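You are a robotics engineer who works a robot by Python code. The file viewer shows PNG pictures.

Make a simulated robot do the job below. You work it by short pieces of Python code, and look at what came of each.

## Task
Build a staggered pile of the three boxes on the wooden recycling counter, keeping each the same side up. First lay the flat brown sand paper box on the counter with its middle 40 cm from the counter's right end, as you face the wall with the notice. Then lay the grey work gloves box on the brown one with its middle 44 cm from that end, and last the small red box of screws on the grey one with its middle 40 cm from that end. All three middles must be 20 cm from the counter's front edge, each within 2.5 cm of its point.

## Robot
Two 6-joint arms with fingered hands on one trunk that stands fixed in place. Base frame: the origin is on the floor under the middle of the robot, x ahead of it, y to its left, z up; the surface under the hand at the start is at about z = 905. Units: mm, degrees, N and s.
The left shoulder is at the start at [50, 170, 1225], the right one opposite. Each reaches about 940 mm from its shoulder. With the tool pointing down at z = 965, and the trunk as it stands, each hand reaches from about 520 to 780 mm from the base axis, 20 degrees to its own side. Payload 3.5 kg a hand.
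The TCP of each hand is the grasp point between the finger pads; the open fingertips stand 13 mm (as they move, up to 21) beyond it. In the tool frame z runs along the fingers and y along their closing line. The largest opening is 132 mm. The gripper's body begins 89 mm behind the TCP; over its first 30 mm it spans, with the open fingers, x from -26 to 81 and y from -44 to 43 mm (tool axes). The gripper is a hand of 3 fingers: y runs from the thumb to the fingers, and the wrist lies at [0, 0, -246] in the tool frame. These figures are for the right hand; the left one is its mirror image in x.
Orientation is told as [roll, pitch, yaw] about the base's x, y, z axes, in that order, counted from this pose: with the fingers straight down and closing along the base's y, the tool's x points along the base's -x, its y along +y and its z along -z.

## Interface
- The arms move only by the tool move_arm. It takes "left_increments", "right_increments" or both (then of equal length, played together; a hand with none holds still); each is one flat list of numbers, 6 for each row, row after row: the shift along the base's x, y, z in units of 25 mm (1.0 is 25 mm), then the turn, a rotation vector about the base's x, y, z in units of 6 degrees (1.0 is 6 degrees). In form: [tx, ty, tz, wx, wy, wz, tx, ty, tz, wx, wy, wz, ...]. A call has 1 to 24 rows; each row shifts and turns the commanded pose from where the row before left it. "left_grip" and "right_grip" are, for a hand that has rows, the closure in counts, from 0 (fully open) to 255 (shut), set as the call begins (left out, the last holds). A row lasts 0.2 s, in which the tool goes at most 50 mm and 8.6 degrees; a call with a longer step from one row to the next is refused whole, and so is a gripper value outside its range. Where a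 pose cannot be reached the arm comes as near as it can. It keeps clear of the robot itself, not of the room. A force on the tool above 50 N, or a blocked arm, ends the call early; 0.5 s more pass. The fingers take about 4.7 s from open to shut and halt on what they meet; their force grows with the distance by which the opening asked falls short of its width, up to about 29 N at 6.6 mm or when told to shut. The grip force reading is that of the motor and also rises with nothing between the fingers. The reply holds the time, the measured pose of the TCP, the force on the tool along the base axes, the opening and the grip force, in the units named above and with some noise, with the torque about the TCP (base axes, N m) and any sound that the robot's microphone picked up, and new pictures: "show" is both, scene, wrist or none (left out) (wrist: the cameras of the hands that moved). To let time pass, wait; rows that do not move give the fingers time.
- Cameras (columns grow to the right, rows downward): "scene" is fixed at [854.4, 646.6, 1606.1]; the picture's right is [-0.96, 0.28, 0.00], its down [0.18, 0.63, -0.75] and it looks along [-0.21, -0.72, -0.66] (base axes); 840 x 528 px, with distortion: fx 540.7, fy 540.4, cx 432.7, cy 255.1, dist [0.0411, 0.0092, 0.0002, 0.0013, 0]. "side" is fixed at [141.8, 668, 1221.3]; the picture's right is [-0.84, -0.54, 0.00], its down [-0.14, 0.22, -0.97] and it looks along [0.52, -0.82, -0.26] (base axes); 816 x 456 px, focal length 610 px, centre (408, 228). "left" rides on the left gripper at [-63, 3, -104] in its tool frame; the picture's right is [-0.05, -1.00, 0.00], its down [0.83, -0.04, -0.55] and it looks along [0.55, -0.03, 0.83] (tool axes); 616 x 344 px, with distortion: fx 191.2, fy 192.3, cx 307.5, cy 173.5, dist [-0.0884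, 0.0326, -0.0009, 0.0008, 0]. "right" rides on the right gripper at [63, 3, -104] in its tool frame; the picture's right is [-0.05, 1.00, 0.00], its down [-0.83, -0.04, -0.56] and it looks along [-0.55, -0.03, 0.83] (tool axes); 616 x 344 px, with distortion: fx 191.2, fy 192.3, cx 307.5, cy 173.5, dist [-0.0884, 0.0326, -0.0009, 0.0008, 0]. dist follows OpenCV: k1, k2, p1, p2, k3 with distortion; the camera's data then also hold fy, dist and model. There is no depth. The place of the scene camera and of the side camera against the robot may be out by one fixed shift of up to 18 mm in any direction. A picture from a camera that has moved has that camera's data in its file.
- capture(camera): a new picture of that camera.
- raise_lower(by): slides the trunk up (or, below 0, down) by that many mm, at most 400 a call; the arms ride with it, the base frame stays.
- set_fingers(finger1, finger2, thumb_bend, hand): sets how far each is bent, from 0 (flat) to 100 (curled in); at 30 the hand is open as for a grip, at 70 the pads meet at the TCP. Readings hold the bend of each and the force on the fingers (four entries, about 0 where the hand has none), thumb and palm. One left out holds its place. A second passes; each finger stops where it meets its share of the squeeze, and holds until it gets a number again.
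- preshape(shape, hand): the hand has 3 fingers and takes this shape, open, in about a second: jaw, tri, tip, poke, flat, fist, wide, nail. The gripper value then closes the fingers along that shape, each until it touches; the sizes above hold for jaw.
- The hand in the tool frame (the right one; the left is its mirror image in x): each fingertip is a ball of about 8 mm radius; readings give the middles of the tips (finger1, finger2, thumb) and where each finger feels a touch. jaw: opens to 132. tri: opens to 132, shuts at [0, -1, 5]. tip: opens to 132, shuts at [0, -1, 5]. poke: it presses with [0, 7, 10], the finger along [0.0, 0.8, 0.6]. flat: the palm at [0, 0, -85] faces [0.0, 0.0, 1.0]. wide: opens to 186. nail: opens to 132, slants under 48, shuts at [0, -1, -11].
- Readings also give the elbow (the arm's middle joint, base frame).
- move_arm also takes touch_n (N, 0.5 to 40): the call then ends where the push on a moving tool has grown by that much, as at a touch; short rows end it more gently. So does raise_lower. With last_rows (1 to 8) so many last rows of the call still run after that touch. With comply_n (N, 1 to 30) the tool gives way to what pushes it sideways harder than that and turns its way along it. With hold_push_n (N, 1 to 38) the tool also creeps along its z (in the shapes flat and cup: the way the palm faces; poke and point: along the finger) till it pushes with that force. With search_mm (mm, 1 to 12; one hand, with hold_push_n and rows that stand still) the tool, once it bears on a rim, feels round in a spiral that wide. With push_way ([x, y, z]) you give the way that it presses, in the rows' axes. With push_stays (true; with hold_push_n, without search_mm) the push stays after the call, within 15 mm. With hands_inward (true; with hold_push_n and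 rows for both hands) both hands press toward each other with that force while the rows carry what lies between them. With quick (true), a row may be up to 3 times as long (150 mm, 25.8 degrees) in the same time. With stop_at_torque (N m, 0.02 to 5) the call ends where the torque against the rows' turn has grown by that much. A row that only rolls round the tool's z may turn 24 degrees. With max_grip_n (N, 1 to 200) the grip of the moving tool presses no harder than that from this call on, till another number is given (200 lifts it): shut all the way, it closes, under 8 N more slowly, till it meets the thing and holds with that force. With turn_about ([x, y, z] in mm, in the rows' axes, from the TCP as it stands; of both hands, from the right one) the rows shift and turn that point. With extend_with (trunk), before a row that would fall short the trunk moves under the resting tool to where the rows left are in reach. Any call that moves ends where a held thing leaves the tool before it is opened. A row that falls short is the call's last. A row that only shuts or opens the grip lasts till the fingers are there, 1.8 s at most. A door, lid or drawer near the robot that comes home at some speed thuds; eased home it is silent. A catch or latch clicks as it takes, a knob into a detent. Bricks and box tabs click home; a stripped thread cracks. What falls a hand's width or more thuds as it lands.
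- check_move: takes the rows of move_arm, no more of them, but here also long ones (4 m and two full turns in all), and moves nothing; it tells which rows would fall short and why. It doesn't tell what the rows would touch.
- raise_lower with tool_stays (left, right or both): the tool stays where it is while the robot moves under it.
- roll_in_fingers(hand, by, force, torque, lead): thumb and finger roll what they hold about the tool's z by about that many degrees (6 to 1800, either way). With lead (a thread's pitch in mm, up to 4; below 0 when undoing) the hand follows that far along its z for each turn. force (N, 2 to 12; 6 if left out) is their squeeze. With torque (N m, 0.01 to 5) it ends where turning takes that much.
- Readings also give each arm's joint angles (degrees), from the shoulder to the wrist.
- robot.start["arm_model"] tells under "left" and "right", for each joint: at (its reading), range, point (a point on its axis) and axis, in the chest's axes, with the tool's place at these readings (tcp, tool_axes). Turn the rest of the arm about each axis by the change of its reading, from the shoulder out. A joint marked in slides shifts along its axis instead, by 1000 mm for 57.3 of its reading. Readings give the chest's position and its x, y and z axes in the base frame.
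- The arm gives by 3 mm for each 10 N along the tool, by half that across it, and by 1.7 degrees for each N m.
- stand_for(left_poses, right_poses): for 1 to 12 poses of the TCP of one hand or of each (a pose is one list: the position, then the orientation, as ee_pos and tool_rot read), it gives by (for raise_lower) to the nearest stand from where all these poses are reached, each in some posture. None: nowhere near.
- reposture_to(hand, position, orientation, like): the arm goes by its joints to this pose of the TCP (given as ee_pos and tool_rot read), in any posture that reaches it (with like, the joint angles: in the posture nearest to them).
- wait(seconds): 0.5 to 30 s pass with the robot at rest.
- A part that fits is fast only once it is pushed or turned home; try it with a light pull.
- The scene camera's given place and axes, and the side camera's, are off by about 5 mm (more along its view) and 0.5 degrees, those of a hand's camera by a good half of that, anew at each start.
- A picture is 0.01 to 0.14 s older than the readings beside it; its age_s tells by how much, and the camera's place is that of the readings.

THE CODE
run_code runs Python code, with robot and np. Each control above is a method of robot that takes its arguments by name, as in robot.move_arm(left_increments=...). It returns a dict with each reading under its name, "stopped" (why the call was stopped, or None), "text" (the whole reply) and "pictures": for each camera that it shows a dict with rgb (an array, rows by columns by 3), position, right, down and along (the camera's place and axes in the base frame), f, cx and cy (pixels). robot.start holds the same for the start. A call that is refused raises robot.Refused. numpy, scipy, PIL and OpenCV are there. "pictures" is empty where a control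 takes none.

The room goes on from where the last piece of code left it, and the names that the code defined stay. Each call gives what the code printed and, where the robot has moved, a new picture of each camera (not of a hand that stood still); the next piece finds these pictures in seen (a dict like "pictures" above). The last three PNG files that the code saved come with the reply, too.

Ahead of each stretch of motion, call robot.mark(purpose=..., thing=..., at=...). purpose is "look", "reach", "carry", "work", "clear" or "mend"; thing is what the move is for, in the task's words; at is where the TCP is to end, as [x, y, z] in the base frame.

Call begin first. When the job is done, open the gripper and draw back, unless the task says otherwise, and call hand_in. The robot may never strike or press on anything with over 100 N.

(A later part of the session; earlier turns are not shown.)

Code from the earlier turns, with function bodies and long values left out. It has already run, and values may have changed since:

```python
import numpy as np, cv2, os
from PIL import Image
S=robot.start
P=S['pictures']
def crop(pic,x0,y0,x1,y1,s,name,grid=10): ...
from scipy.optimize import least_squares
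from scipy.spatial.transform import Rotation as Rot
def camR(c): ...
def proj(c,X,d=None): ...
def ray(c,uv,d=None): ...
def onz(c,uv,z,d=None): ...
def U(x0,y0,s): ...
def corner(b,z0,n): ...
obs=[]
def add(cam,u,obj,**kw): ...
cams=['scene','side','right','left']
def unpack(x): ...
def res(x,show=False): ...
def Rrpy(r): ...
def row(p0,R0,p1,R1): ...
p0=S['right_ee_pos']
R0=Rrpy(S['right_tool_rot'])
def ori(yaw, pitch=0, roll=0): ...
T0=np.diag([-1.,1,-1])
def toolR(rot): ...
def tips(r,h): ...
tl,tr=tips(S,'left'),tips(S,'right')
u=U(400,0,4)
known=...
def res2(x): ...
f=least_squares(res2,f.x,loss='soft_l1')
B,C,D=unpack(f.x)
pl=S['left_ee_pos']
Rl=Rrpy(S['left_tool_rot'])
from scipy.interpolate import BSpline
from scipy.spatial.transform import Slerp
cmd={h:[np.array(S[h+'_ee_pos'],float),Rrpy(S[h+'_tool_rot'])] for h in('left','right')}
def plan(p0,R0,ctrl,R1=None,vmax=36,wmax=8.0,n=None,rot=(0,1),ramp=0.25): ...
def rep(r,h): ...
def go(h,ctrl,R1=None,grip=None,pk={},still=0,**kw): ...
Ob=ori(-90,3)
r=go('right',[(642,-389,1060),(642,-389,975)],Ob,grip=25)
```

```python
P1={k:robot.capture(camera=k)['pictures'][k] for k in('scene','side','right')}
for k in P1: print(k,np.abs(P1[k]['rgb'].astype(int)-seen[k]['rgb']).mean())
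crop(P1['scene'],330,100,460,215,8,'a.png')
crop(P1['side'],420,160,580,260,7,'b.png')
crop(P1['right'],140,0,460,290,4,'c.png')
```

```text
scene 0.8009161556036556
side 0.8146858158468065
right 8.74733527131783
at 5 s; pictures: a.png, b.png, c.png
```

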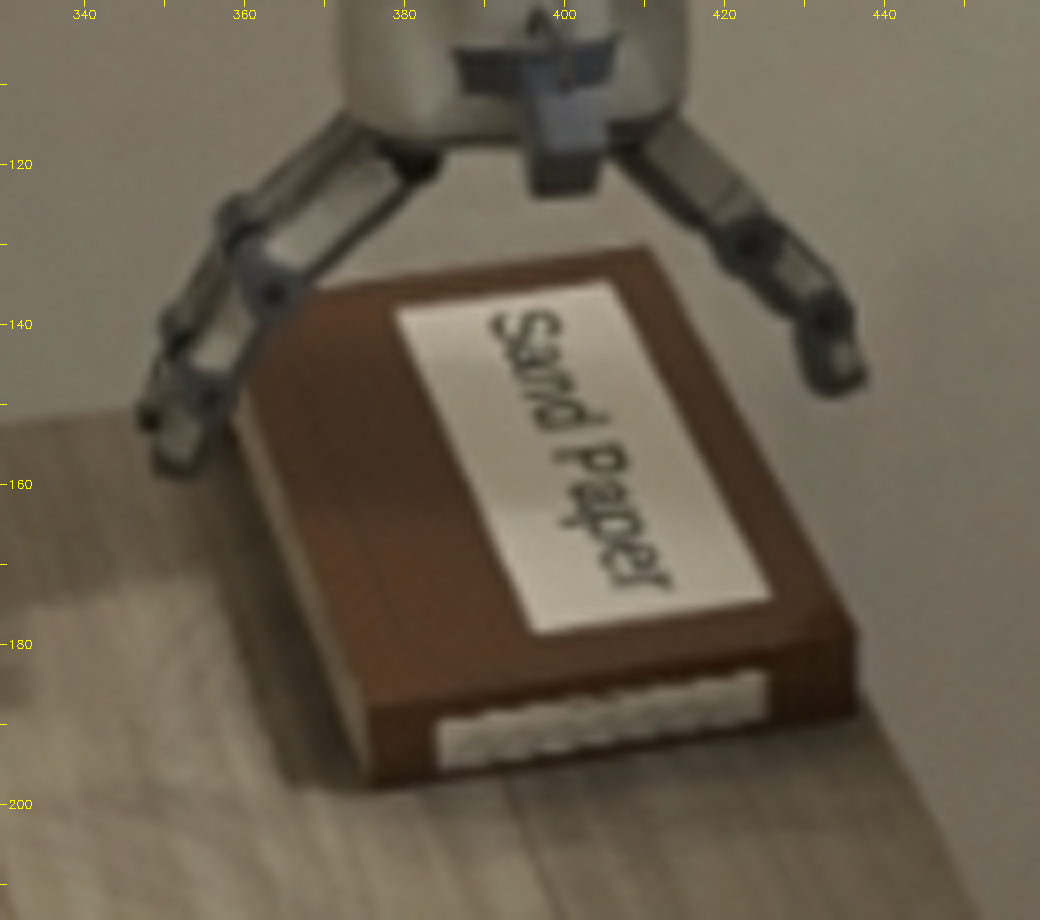

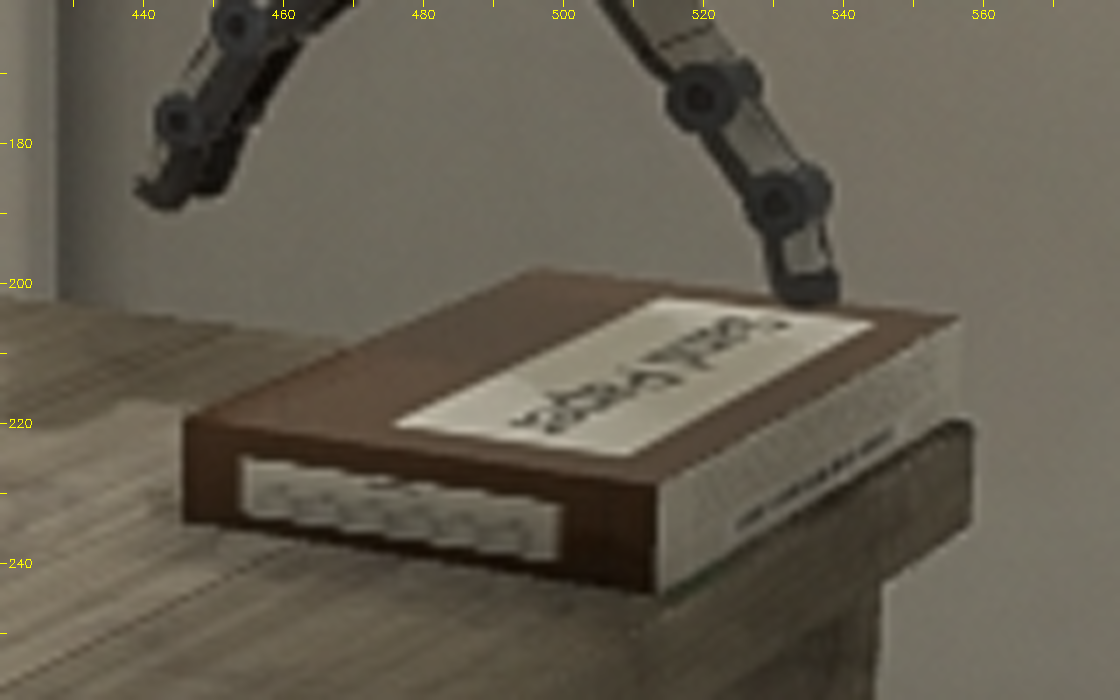

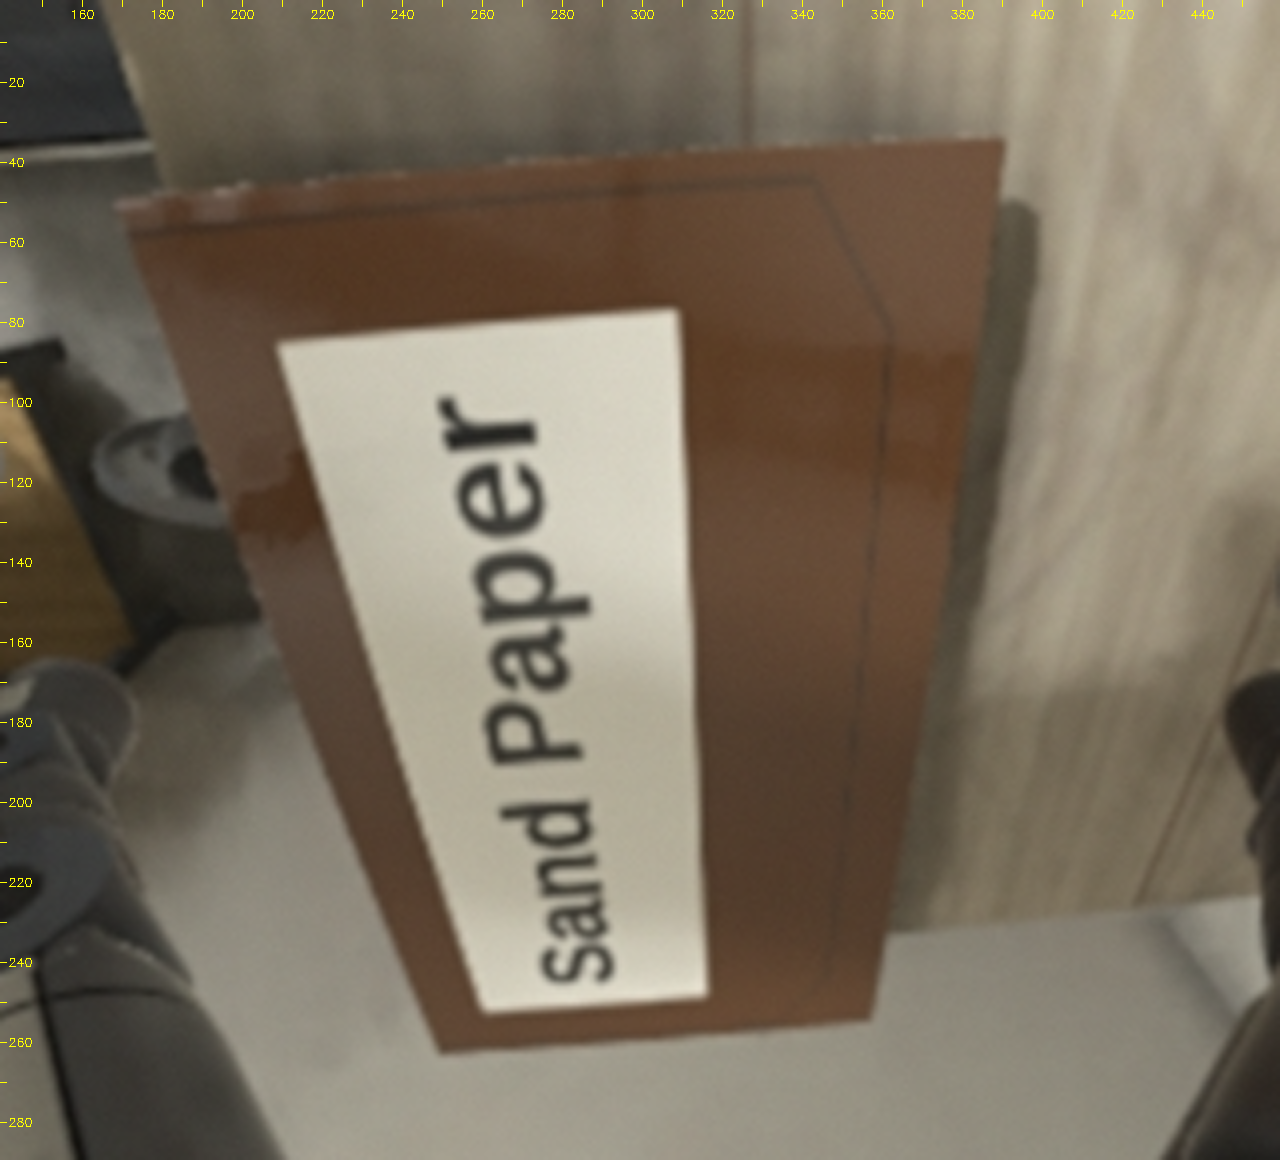

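```python
OB=[(P[c],c,(o+'0' if o!='ctr' else o),n,uv) for c,o,n,uv in obs]
KN=[(P[c],c,X,uv) for c,X,uv in known]
ED=[]  # counter edge points: (pic,cam,axis,uv)
def add2(pic,cam,u,obj,**kw):
    for n,p in kw.items(): OB.append((pic,cam,obj,n,u(*p)))
add2(P1['scene'],'scene',U(330,100,8),'brown1',FRT=(648,245),FLT=(857,628),FLD=(857,712),BLT=(366,708),BLD=(373,790))
add2(P1['side'],'side',U(420,160,7),'brown1',BLT=(184,419),BLD=(184,521),FLT=(657,484),FLD=(657,596),FRT=(961,316),BRT=(537,266))
add2(P1['right'],'right',U(140,0,4),'brown1',FLT=(114,202),BLT=(1005,138),BRT=(871,1020),FRT=(440,1054))
t_=tips(r,'right'); u=U(420,160,7)
KN+=[(P1['side'],'side',t_[0],u(168,183)),(P1['side'],'side',t_[2],u(802,276)),(P1['scene'],'scene',t_[2],U(330,100,8)(832,370))]
u=U(140,0,4)
ED+=[(P1['right'],'right',1,u(900,934)),(P1['right'],'right',1,u(1240,897)),(P1['right'],'right',0,u(112,30)),(P1['right'],'right',0,u(142,120))]
ED+=[(P['scene'],'scene',1,U(200,120,4)(104,186)),(P['scene'],'scene',1,U(200,120,4)(600,121)),(P['scene'],'scene',0,U(200,120,4)(1112,558))]
inst={'brown0':list(B['brown'][:3]),'grey0':list(B['grey'][:3]),'red0':list(B['red'][:3]),'brown1':[620,-445,0]}
size={k:B[k][3:].copy() for k in B}
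under={}
def fit(show=False):
    global C,D
    names=list(inst)
    def un(x):
        sz=dict(brown=x[0:3],grey=x[3:6],red=x[6:9]); C=x[9:12]; D={c:x[12+6*i:18+6*i] for i,c in enumerate(cams)}
        return sz,C,D,{n:x[36+3*i:39+3*i] for i,n in enumerate(names)}
    def rs(x,show=False):
        sz,C,D,I=un(x); r=[]
        for pic,cam,o,n,uv in OB:
            X=C if o=='ctr' else corner(np.r_[I[o],sz[o[:-1]]],C[2]+sum(sz[k][2] for k in under.get(o,[])),n)
            e=proj(pic,X,D[cam])[0]-uv; r+=list(e/(0.5 if cam in('scene','side') else 0.9))
            if show and o==show: print(cam,o,n,e.round(1))
        for pic,cam,X,uv in KN: r+=list((proj(pic,X,D[cam])[0]-uv)/0.7)
        for pic,cam,ax,uv in ED: r.append((onz(pic,uv,C[2],D[cam])[ax]-C[ax])/2)
        for c in cams:
            s=(10,0.5) if c in('scene','side') else (3,0.3)
            r+=list(D[c][:3]/s[0])+list(D[c][3:]/s[1])
        r.append((C[2]-905)/4); return np.array(r)
    x0=np.r_[size['brown'],size['grey'],size['red'],C,np.concatenate([D[c] for c in cams]),np.concatenate([inst[n] for n in names])]
    f=least_squares(rs,x0,loss='soft_l1'); sz,C,D,I=un(f.x); size.update(sz); inst.update(I); rs(f.x,show)
    print(size,'\ncounter',C,np.sqrt(np.diag(np.linalg.inv(f.jac.T@f.jac)))[9:12],'\n',inst,'\n',D)
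fit('brown1')
```

```text
scene brown1 FRT [ 0.  -0.1]
scene brown1 FLT [0.1 0.3]
scene brown1 FLD [-0.1  0.6]
scene brown1 BLT [ 0.2 -0.2]
scene brown1 BLD [0.1 0.5]
side brown1 BLT [0. 0.]
side brown1 BLD [-0.1 -0. ]
side brown1 FLT [0.3 0.2]
side brown1 FLD [-0.3 -0.3]
side brown1 FRT [-0.   0.3]
side brown1 BRT [-0.3  0.5]
right brown1 FLT [-0.1 -0. ]
right brown1 BLT [-0.1  0.6]
right brown1 BRT [0.1 0.1]
right brown1 FRT [-0.   0.2]
{'brown': array([138.27, 227.7 ,  28.71]), 'grey': array([109.26, 218.86,  48.58]), 'red': array([49.12, 78.73, 48.9 ])} 
counter [ 552.36 -545.43  906.17] [0.92 1.25 0.95] 
 {'brown0': array([ 643.84, -387.52,   -0.03]), 'grey0': array([741.5 , 125.26,  -0.26]), 'red0': array([865.63,  59.21,  -0.14]), 'brown1': array([ 628.41, -436.75,    0.12])} 
 {'scene': array([-6.07,  6.31,  5.88,  0.15, -0.52,  0.35]), 'side': array([-4.41,  4.6 ,  8.25, -0.19,  0.22, -0.4 ]), 'right': array([-2.02,  1.68,  7.06, -0.3 , -0.05, -0.14]), 'left': array([-0.66,  2.62, -3.35,  0.05, -0.21, -0.21])}
at 5 s; pictures: none, as the robot has not moved
```

```python
robot.mark(purpose='reach',thing='flat brown sand paper box',at=[629,-437,923.5])
r=go('right',[(629,-437,972),(629,-437,923.5)],pk=dict(vmax=18))
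```

```text
stopped None t 6.4
   ee_pos [627.3, -436.5, 924.1]
   tool_rot [3.1, 0.0, -90.0]
   ft_force [0.3, 0.7, 0.6]
   ft_torque [-0.03, 0.0, 0.02]
   width 167.7
   grasp_force 0.1
   bend [13.0, 13.0, 0.0]
   finger forces [0.0, 0.1, 0.0, 0.0, 0.1, 0.1]
   fingertips [[12.3, 92.3, -5.9], [-12.0, 91.9, -6.1], [0.0, -93.0, -7.7]]
   joint angles [25.2, 85.1, 0.0, 11.8, 1.2, -82.2, -25.5]
   tips [[719.1, -424.2, 935.0], [718.7, -448.5, 935.2], [534.0, -436.5, 926.8]] chest [1.5, -0.6, 1224.8]
   right joints allow a turn about the tool's z of [190.0, -140.0]
at 6 s; pictures: scene, right, side
```

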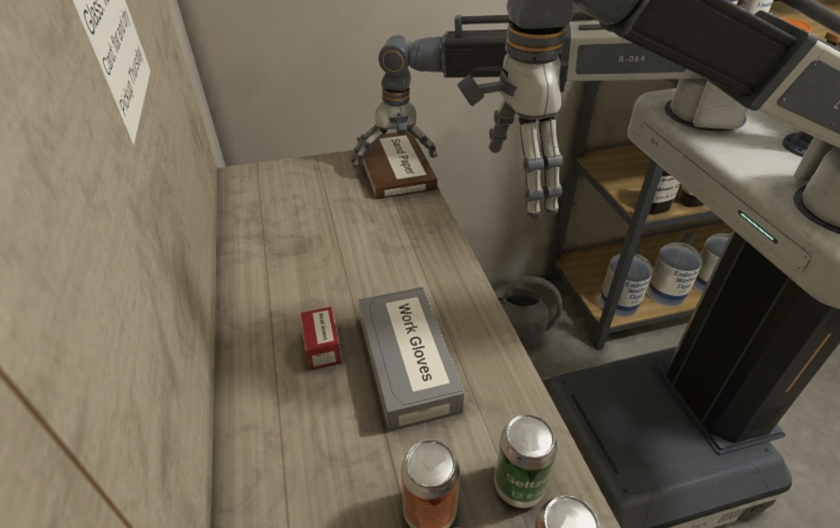

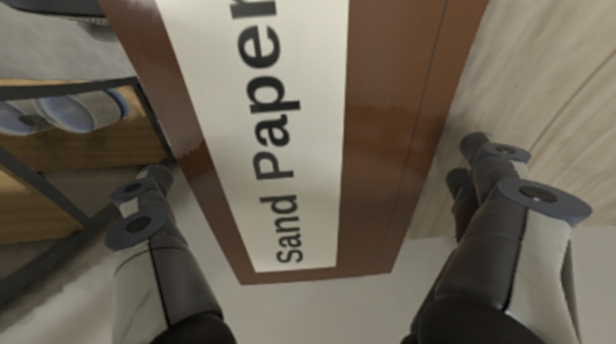

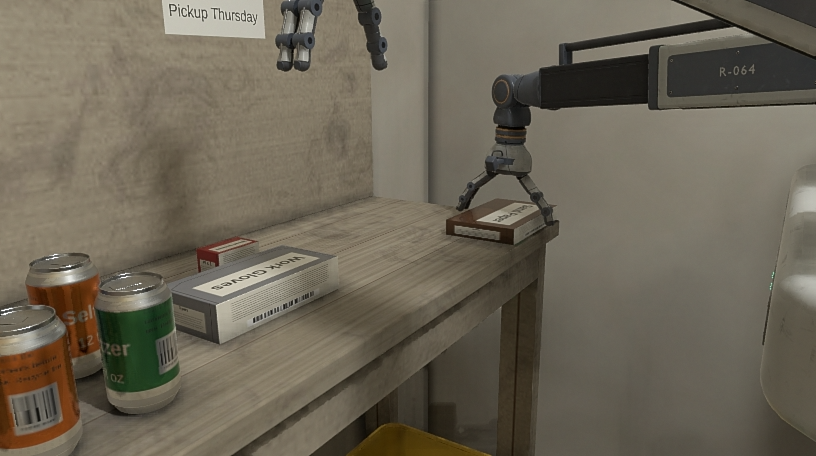

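```python
r=robot.move_arm(right_increments=[0]*6,right_grip=255,max_grip_n=20); rep(r,'right')
P2={k:robot.capture(camera=k)['pictures'][k] for k in('scene','side','right')}
crop(P2['side'],420,160,580,260,7,'b.png')
```

```text
stopped None t 8.3
   ee_pos [628.6, -436.4, 925.6]
   tool_rot [3.1, -0.1, -90.0]
   ft_force [-0.9, 0.5, 2.6]
   ft_torque [0.0, -0.11, -0.01]
   width 137.7
   grasp_force 19.9
   bend [29.0, 29.0, 31.0]
   finger forces [11.7, 11.4, 0.0, 0.0, 23.7, 0.0]
   fingertips [[13.0, 75.4, 4.6], [-12.2, 76.9, 4.7], [0.0, -75.9, 1.6]]
   joint angles [25.2, 85.2, 0.0, 11.8, 1.2, -82.3, -25.5]
   tips [[704.1, -423.4, 925.1], [705.6, -448.6, 925.1], [552.9, -436.4, 919.9]] chest [1.1, -0.5, 1224.8]
   left_mean force [0.08, 0.05, -0.02]
   right_mean force [-0.22, -0.08, 0.87]
   right_touch [[12.4, 68.7, -5.9], [-11.8, 69.1, -5.6], [-0.9, -69.2, -10.8]]
   right joints allow a turn about the tool's z of [190.0, -140.0]
at 8 s; pictures: scene, right, side, b.png
```

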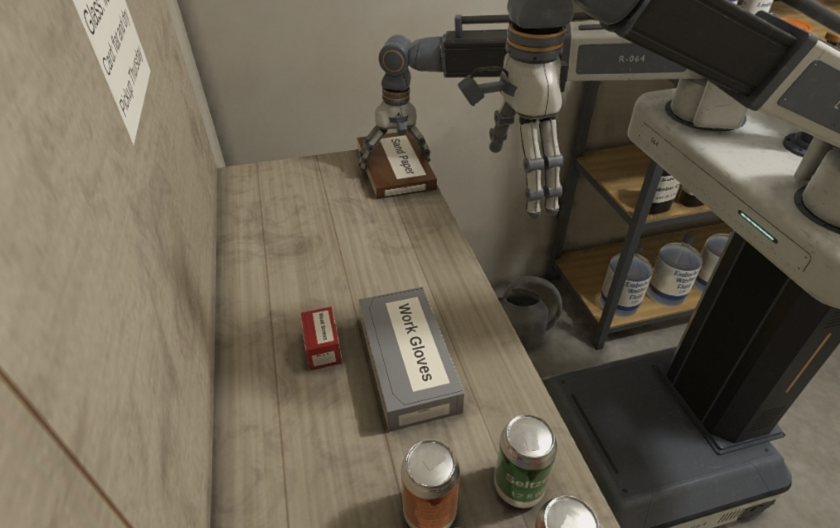

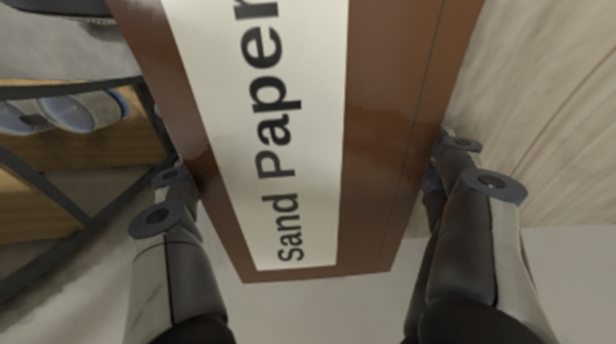

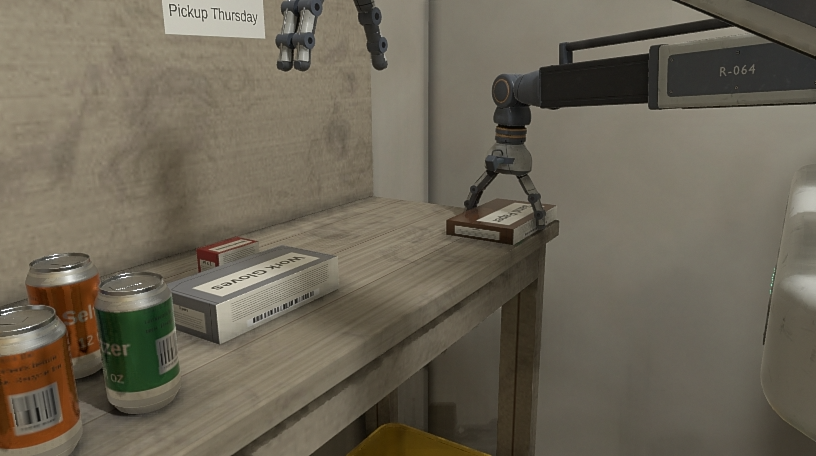

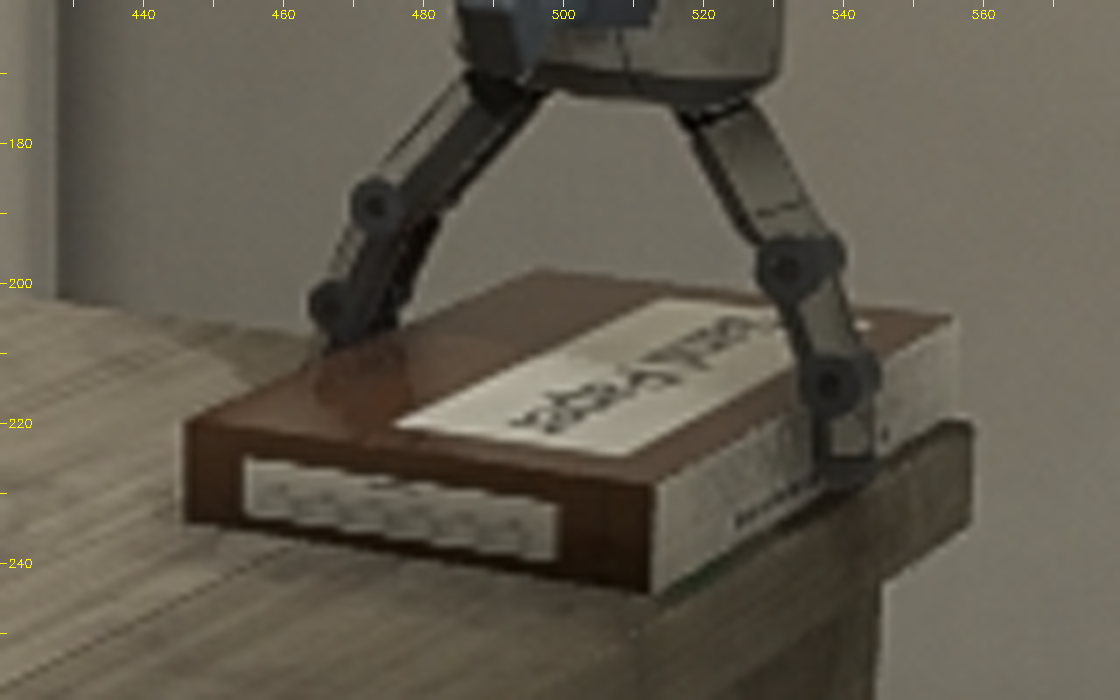

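```python
robot.mark(purpose='carry',thing='flat brown sand paper box',at=[752,-145,925])
r=go('right',[(629,-437,958),(690,-291,962),(752,-145,960),(752,-145,934)],pk=dict(vmax=32,ramp=0.35))
P3={k:robot.capture(camera=k)['pictures'][k] for k in('scene','side','right')}
def boxdraw(pic,cam,b,z0,x0,y0,x1,y1,s,name,col=(0,255,0)):
    c=cv2.resize(pic['rgb'][y0:y1,x0:x1],None,fx=s,fy=s,interpolation=cv2.INTER_CUBIC).copy()
    for bb,zz in zip(b,z0):
        for n in [a+b_+c_ for a in'FB' for b_ in'LR' for c_ in'TD']:
            q=(proj(pic,corner(bb,zz,n),D[cam])[0]-[x0,y0]+0.5)*s
            if np.abs(q).max()<5000: cv2.circle(c,(int(q[0]),int(q[1])),3,col if n[2]=='T' else (0,160,255),1)
    Image.fromarray(c).save(name)
bb=np.r_[C[0]+200,C[1]+400,0,size['brown']]; zz=C[2]+r['right_ee_pos'][2]-925.6
boxdraw(P3['scene'],'scene',[bb],[zz],300,170,450,310,7,'a.png')
boxdraw(P3['side'],'side',[bb],[zz],270,180,470,300,6,'b.png')
```

```text
stopped None t 12.1
   ee_pos [751.2, -143.0, 934.5]
   tool_rot [3.0, 0.2, -89.9]
   ft_force [0.3, 0.5, -2.7]
   ft_torque [0.0, -0.01, 0.02]
   width 133.0
   grasp_force 20.3
   bend [29.0, 29.0, 31.0]
   finger forces [12.3, 12.2, 0.0, 0.0, 24.8, 0.0]
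   fingertips [[12.5, 75.0, 3.4], [-12.1, 75.1, 4.6], [0.0, -75.9, 1.6]]
   joint angles [-2.1, 86.5, 0.0, 15.3, 0.1, -83.3, 2.1]
   tips [[826.3, -130.4, 935.1], [826.5, -155.0, 933.8], [675.5, -143.1, 928.9]] chest [1.9, -0.2, 1224.7]
   right_touch [[12.3, 68.2, -4.2], [-11.8, 69.2, -5.3], [0.3, -69.2, -12.5]]
   right joints allow a turn about the tool's z of [170.0, -170.0]
at 12 s; pictures: scene, right, side, a.png, b.png
```

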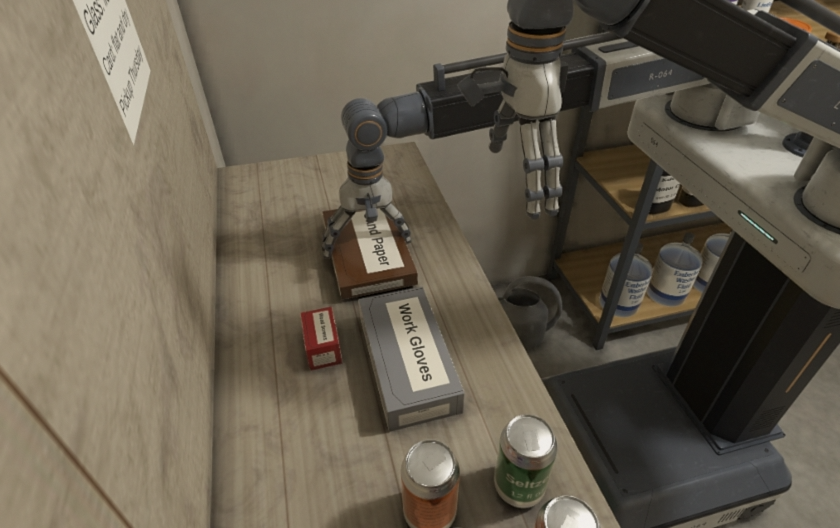

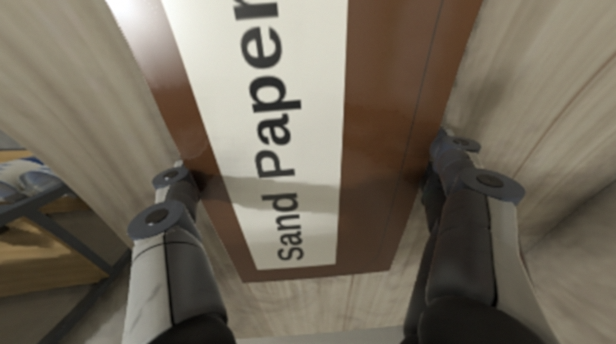

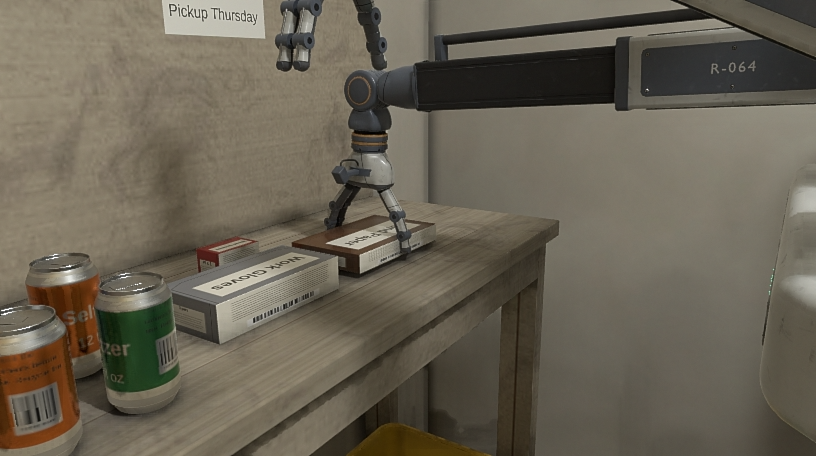

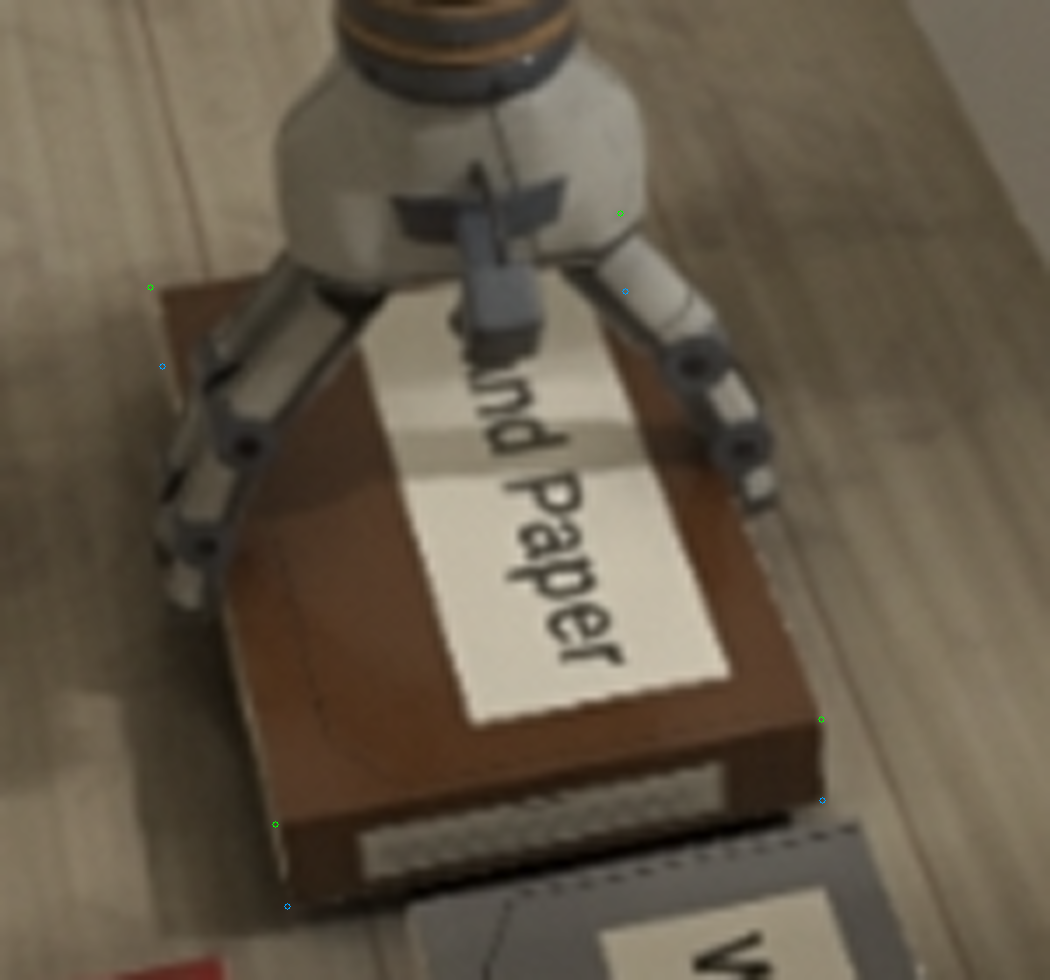

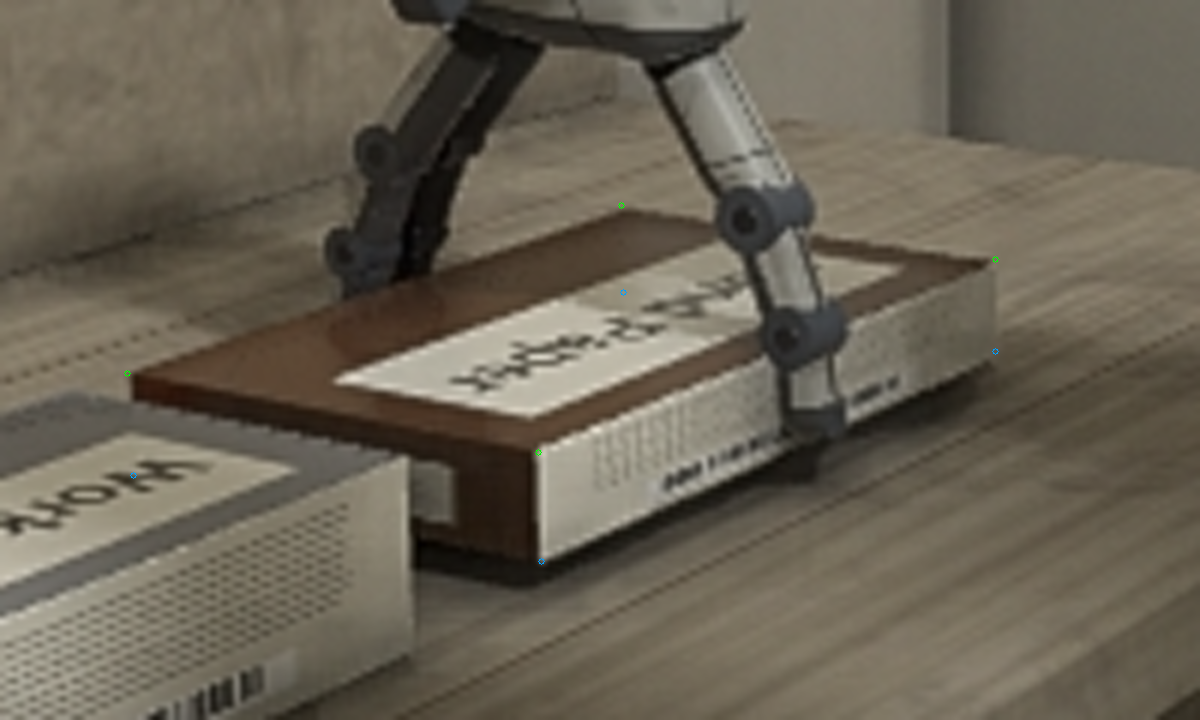

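```python
r=go('right',[(753,-146.5,923)],pk=dict(n=4),touch_n=4)
```

```text
stopped stopped in row 4 (right hand): the force on the tool changed by as much as was asked; the commanded pose now lies on the row's line, as far along as the tool got t 13.6
   ee_pos [751.5, -144.9, 925.7]
   tool_rot [3.0, 0.1, -90.0]
   ft_force [-0.3, 0.7, 0.1]
   ft_torque [-0.01, -0.05, 0.01]
   width 133.0
   grasp_force 20.0
   bend [29.0, 29.0, 31.0]
   finger forces [12.2, 12.1, 0.1, 0.1, 25.0, 0.1]
   fingertips [[12.5, 75.0, 3.4], [-12.1, 75.1, 4.6], [0.0, -75.9, 1.6]]
   joint angles [-2.0, 85.7, 0.0, 15.4, 0.0, -82.5, 2.0]
   tips [[826.6, -132.4, 926.3], [826.7, -157.0, 925.0], [675.8, -144.9, 920.1]] chest [1.6, -0.2, 1224.7]
   right_touch [[12.3, 69.0, -5.2], [-12.7, 69.1, -5.3], [-0.4, -69.0, -13.1]]
   right joints allow a turn about the tool's z of [170.0, -170.0]
   stopped in row 4 (right hand) the force on the tool changed by as much as was asked; the commanded pose now lies on the row's line, as far along as the tool got
at 14 s; pictures: scene, right, side
```

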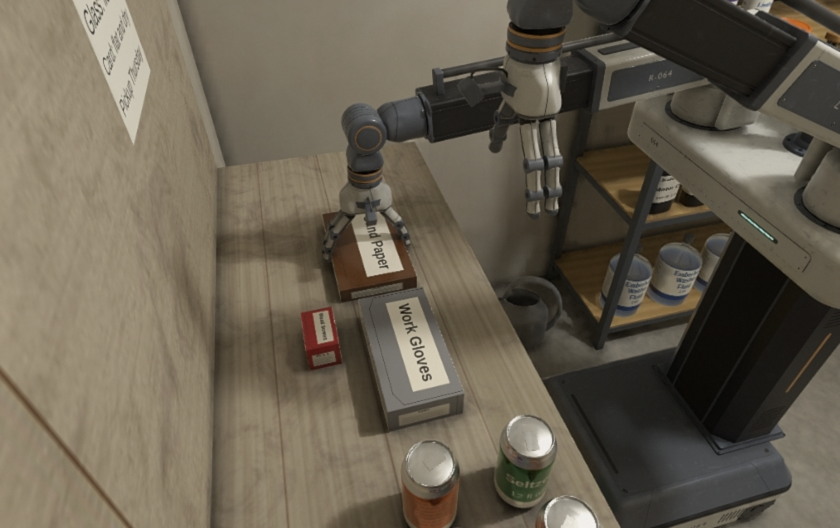

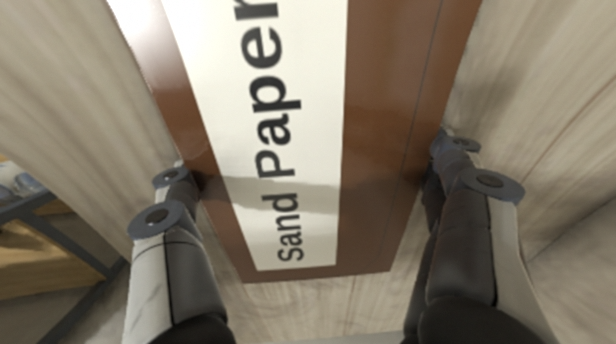

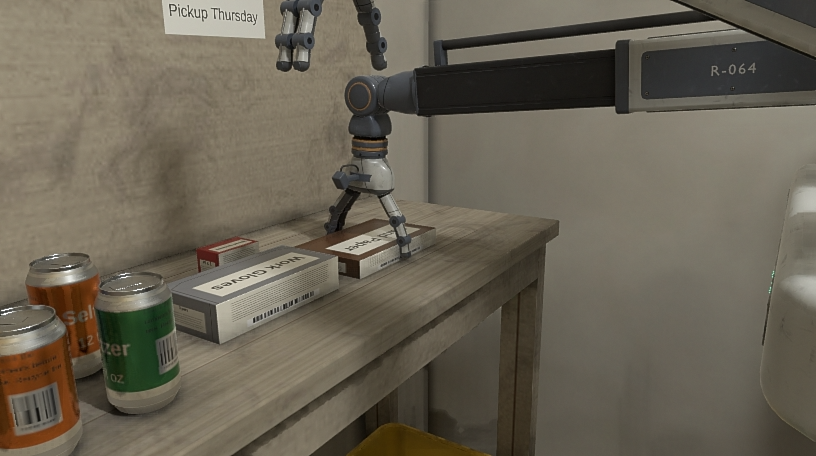

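```python
robot.mark(purpose='clear',thing='flat brown sand paper box',at=[630,-390,1070])
r=robot.move_arm(right_increments=[0]*6,right_grip=28); rep(r,'right')
assert r['right_width']>155
r=go('right',[(751,-145,1030),(630,-390,1070)],pk=dict(vmax=45))
P4={k:robot.capture(camera=k)['pictures'][k] for k in('scene','side')}
bs=[bb,np.r_[inst['grey0'],size['grey']],np.r_[inst['red0'],size['red']]]
boxdraw(P4['scene'],'scene',bs,[C[2]]*3,280,190,480,440,5,'a.png')
boxdraw(P4['side'],'side',bs,[C[2]]*3,160,200,460,350,4,'b.png')
```

```text
stopped None t 15.1
   ee_pos [751.6, -144.7, 925.9]
   tool_rot [3.0, 0.2, -89.9]
   ft_force [0.7, -0.2, -0.9]
   ft_torque [0.04, 0.01, 0.0]
   width 167.0
   grasp_force 0.1
   bend [15.0, 14.0, 1.0]
   finger forces [0.0, 0.0, 0.1, 0.0, 0.1, 0.0]
   fingertips [[11.7, 89.9, -6.7], [-12.7, 91.5, -6.2], [0.4, -92.4, -7.6]]
   joint angles [-2.0, 85.8, 0.0, 15.4, 0.1, -82.6, 2.0]
   tips [[841.0, -132.9, 937.3], [842.7, -157.3, 936.8], [658.9, -144.5, 928.7]] chest [1.7, -0.1, 1224.7]
   left_mean force [-0.19, -0.06, 0.12]
   right_mean force [-0.1, -0.21, 0.03]
   right joints allow a turn about the tool's z of [170.0, -170.0]
stopped None t 17.5
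   ee_pos [629.8, -391.5, 1070.6]
   tool_rot [3.1, 0.3, -90.0]
   ft_force [-0.7, -0.2, -0.6]
   ft_torque [0.03, 0.03, -0.02]
   width 166.5
   grasp_force 0.1
   bend [14.0, 14.0, 2.0]
   finger forces [0.1, 0.1, 0.0, 0.1, 0.1, 0.0]
   fingertips [[11.5, 91.3, -5.9], [-12.7, 91.5, -6.2], [0.4, -92.4, -7.6]]
   joint angles [21.5, 98.8, 0.0, 11.1, 1.4, -95.9, -21.3]
   tips [[720.6, -380.1, 1081.5], [720.8, -404.3, 1081.7], [537.1, -391.1, 1073.2]] chest [1.5, -0.6, 1224.7]
   right joints allow a turn about the tool's z of [190.0, -150.0]
at 18 s; pictures: scene, right, side, a.png, b.png
```

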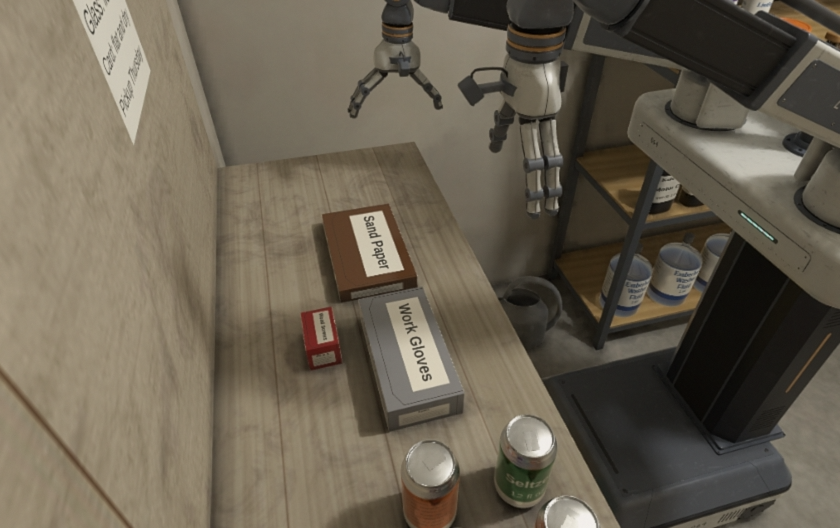

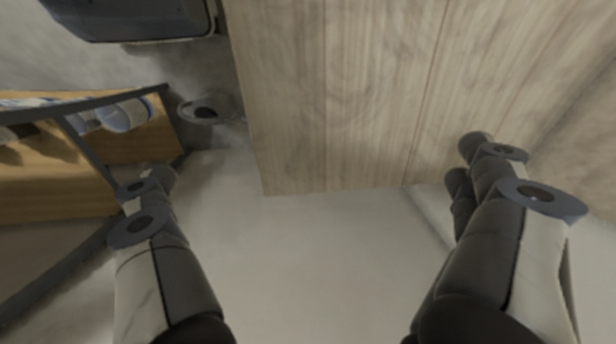

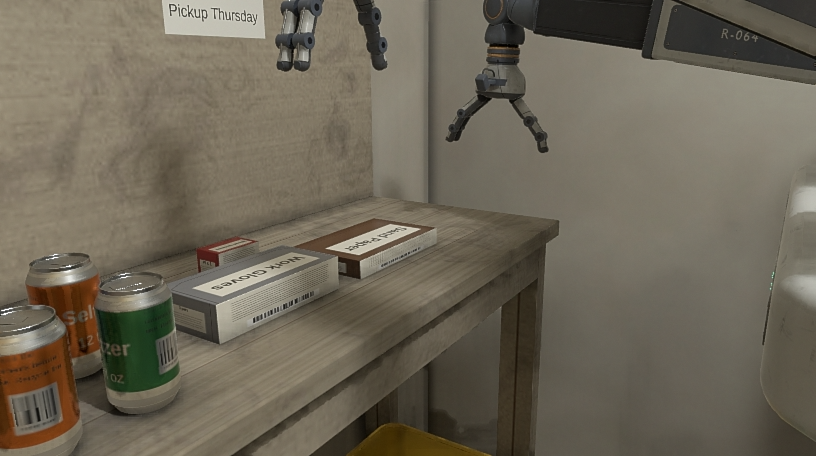

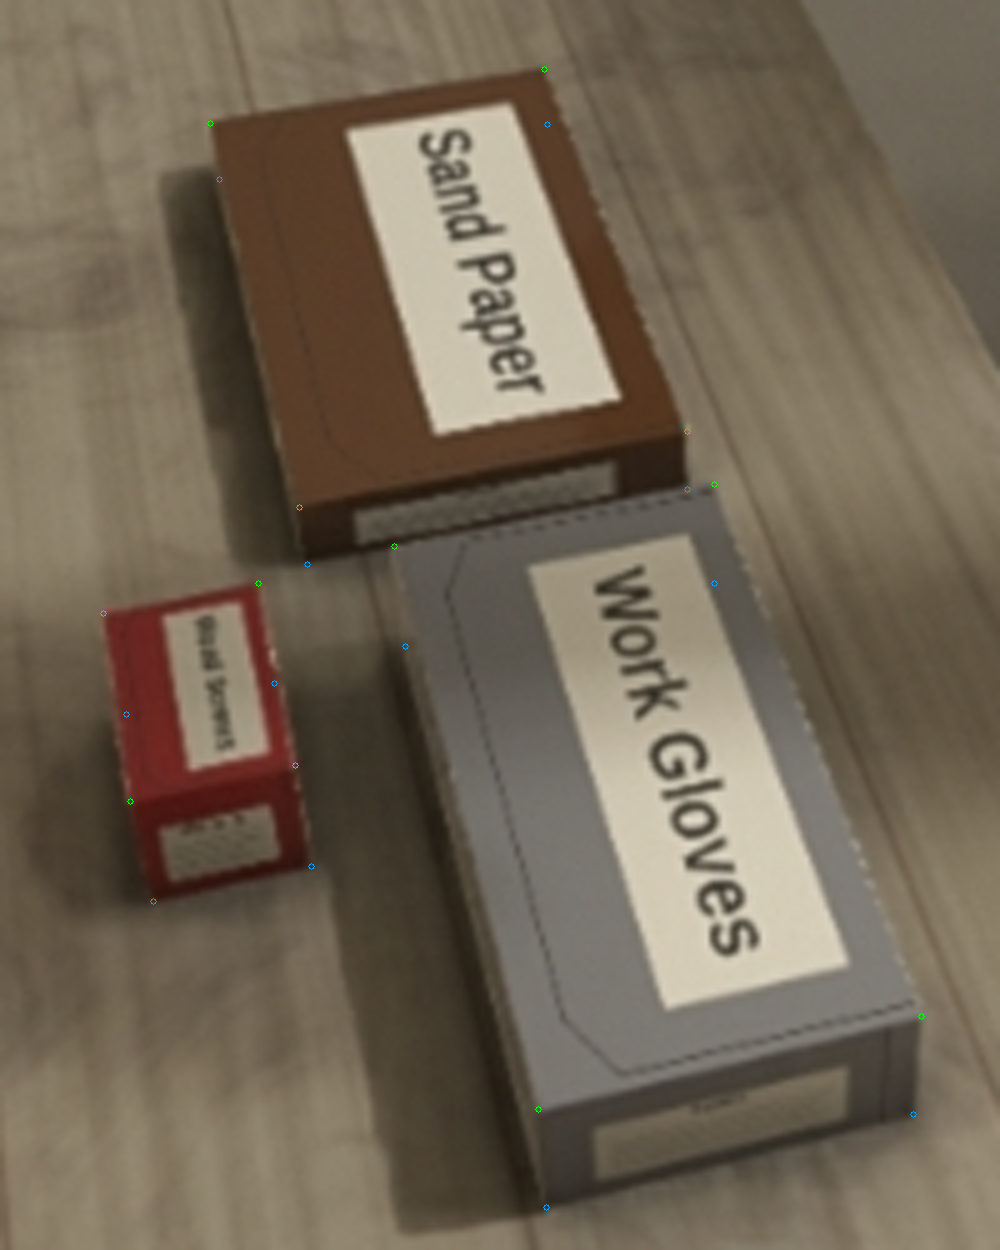

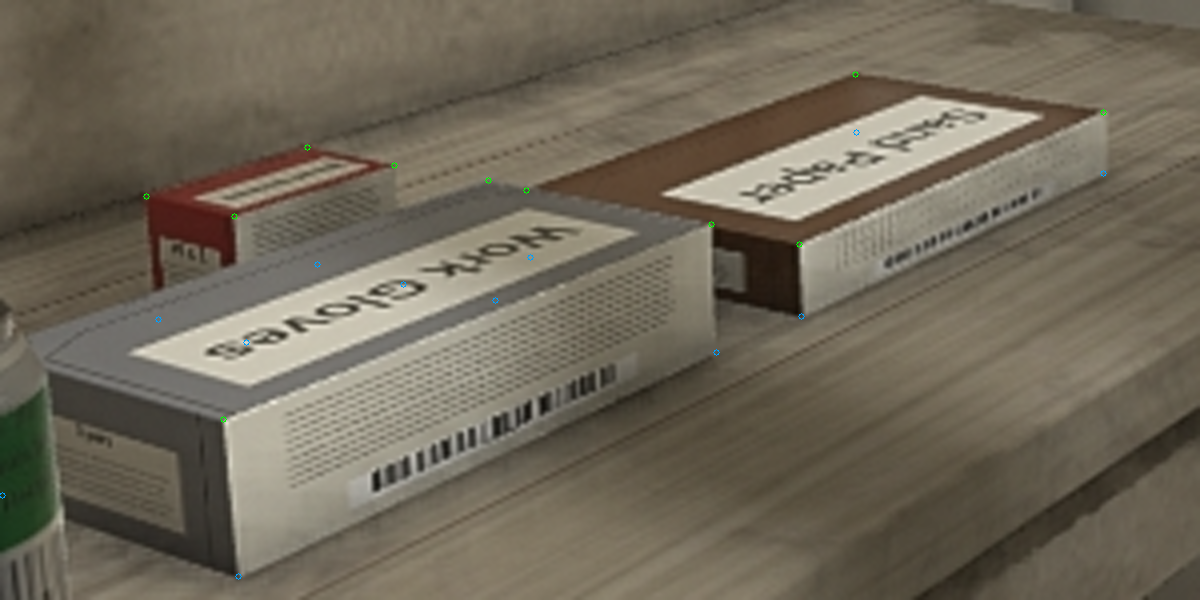

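```python
Og=ori(-90,7.5,-28)
G=np.array([741,128.5,935])
robot.mark(purpose='reach',thing='grey work gloves box',at=G.tolist())
r=go('left',[(715,160,1085),G+[-1,18,62]],Og,grip=0,pk=dict(vmax=42))
P5={k:robot.capture(camera=k)['pictures'][k] for k in('scene','side','left')}
boxdraw(P5['scene'],'scene',bs,[C[2]]*3,280,190,480,440,4,'a.png')
boxdraw(P5['side'],'side',bs,[C[2]]*3,160,200,460,350,4,'b.png')
boxdraw(P5['left'],'left',bs,[C[2]]*3,0,0,616,344,2,'c.png')
```

```text
stopped None t 21.9
   ee_pos [738.7, 147.0, 998.0]
   tool_rot [8.0, -27.6, -93.9]
   ft_force [0.0, -0.2, 0.4]
   ft_torque [0.0, -0.01, -0.01]
   width 132.0
   grasp_force 0.0
   bend [30.0, 30.0, 30.0]
   finger forces [0.1, 0.0, 0.1, 0.0, 0.0, 0.0]
   fingertips [[-12.6, 73.5, 4.8], [11.6, 74.3, 4.4], [0.0, -74.5, 4.2]]
   joint angles [8.0, 89.3, 0.0, 14.1, 28.6, -86.8, -10.9]
   tips [[811.4, 133.4, 1008.7], [813.6, 155.0, 997.9], [665.2, 145.3, 985.1]] chest [1.6, -0.3, 1224.8]
   left joints allow a turn about the tool's z of [160.0, -180.0]
at 22 s; pictures: scene, left, side, a.png, b.png, c.png
```

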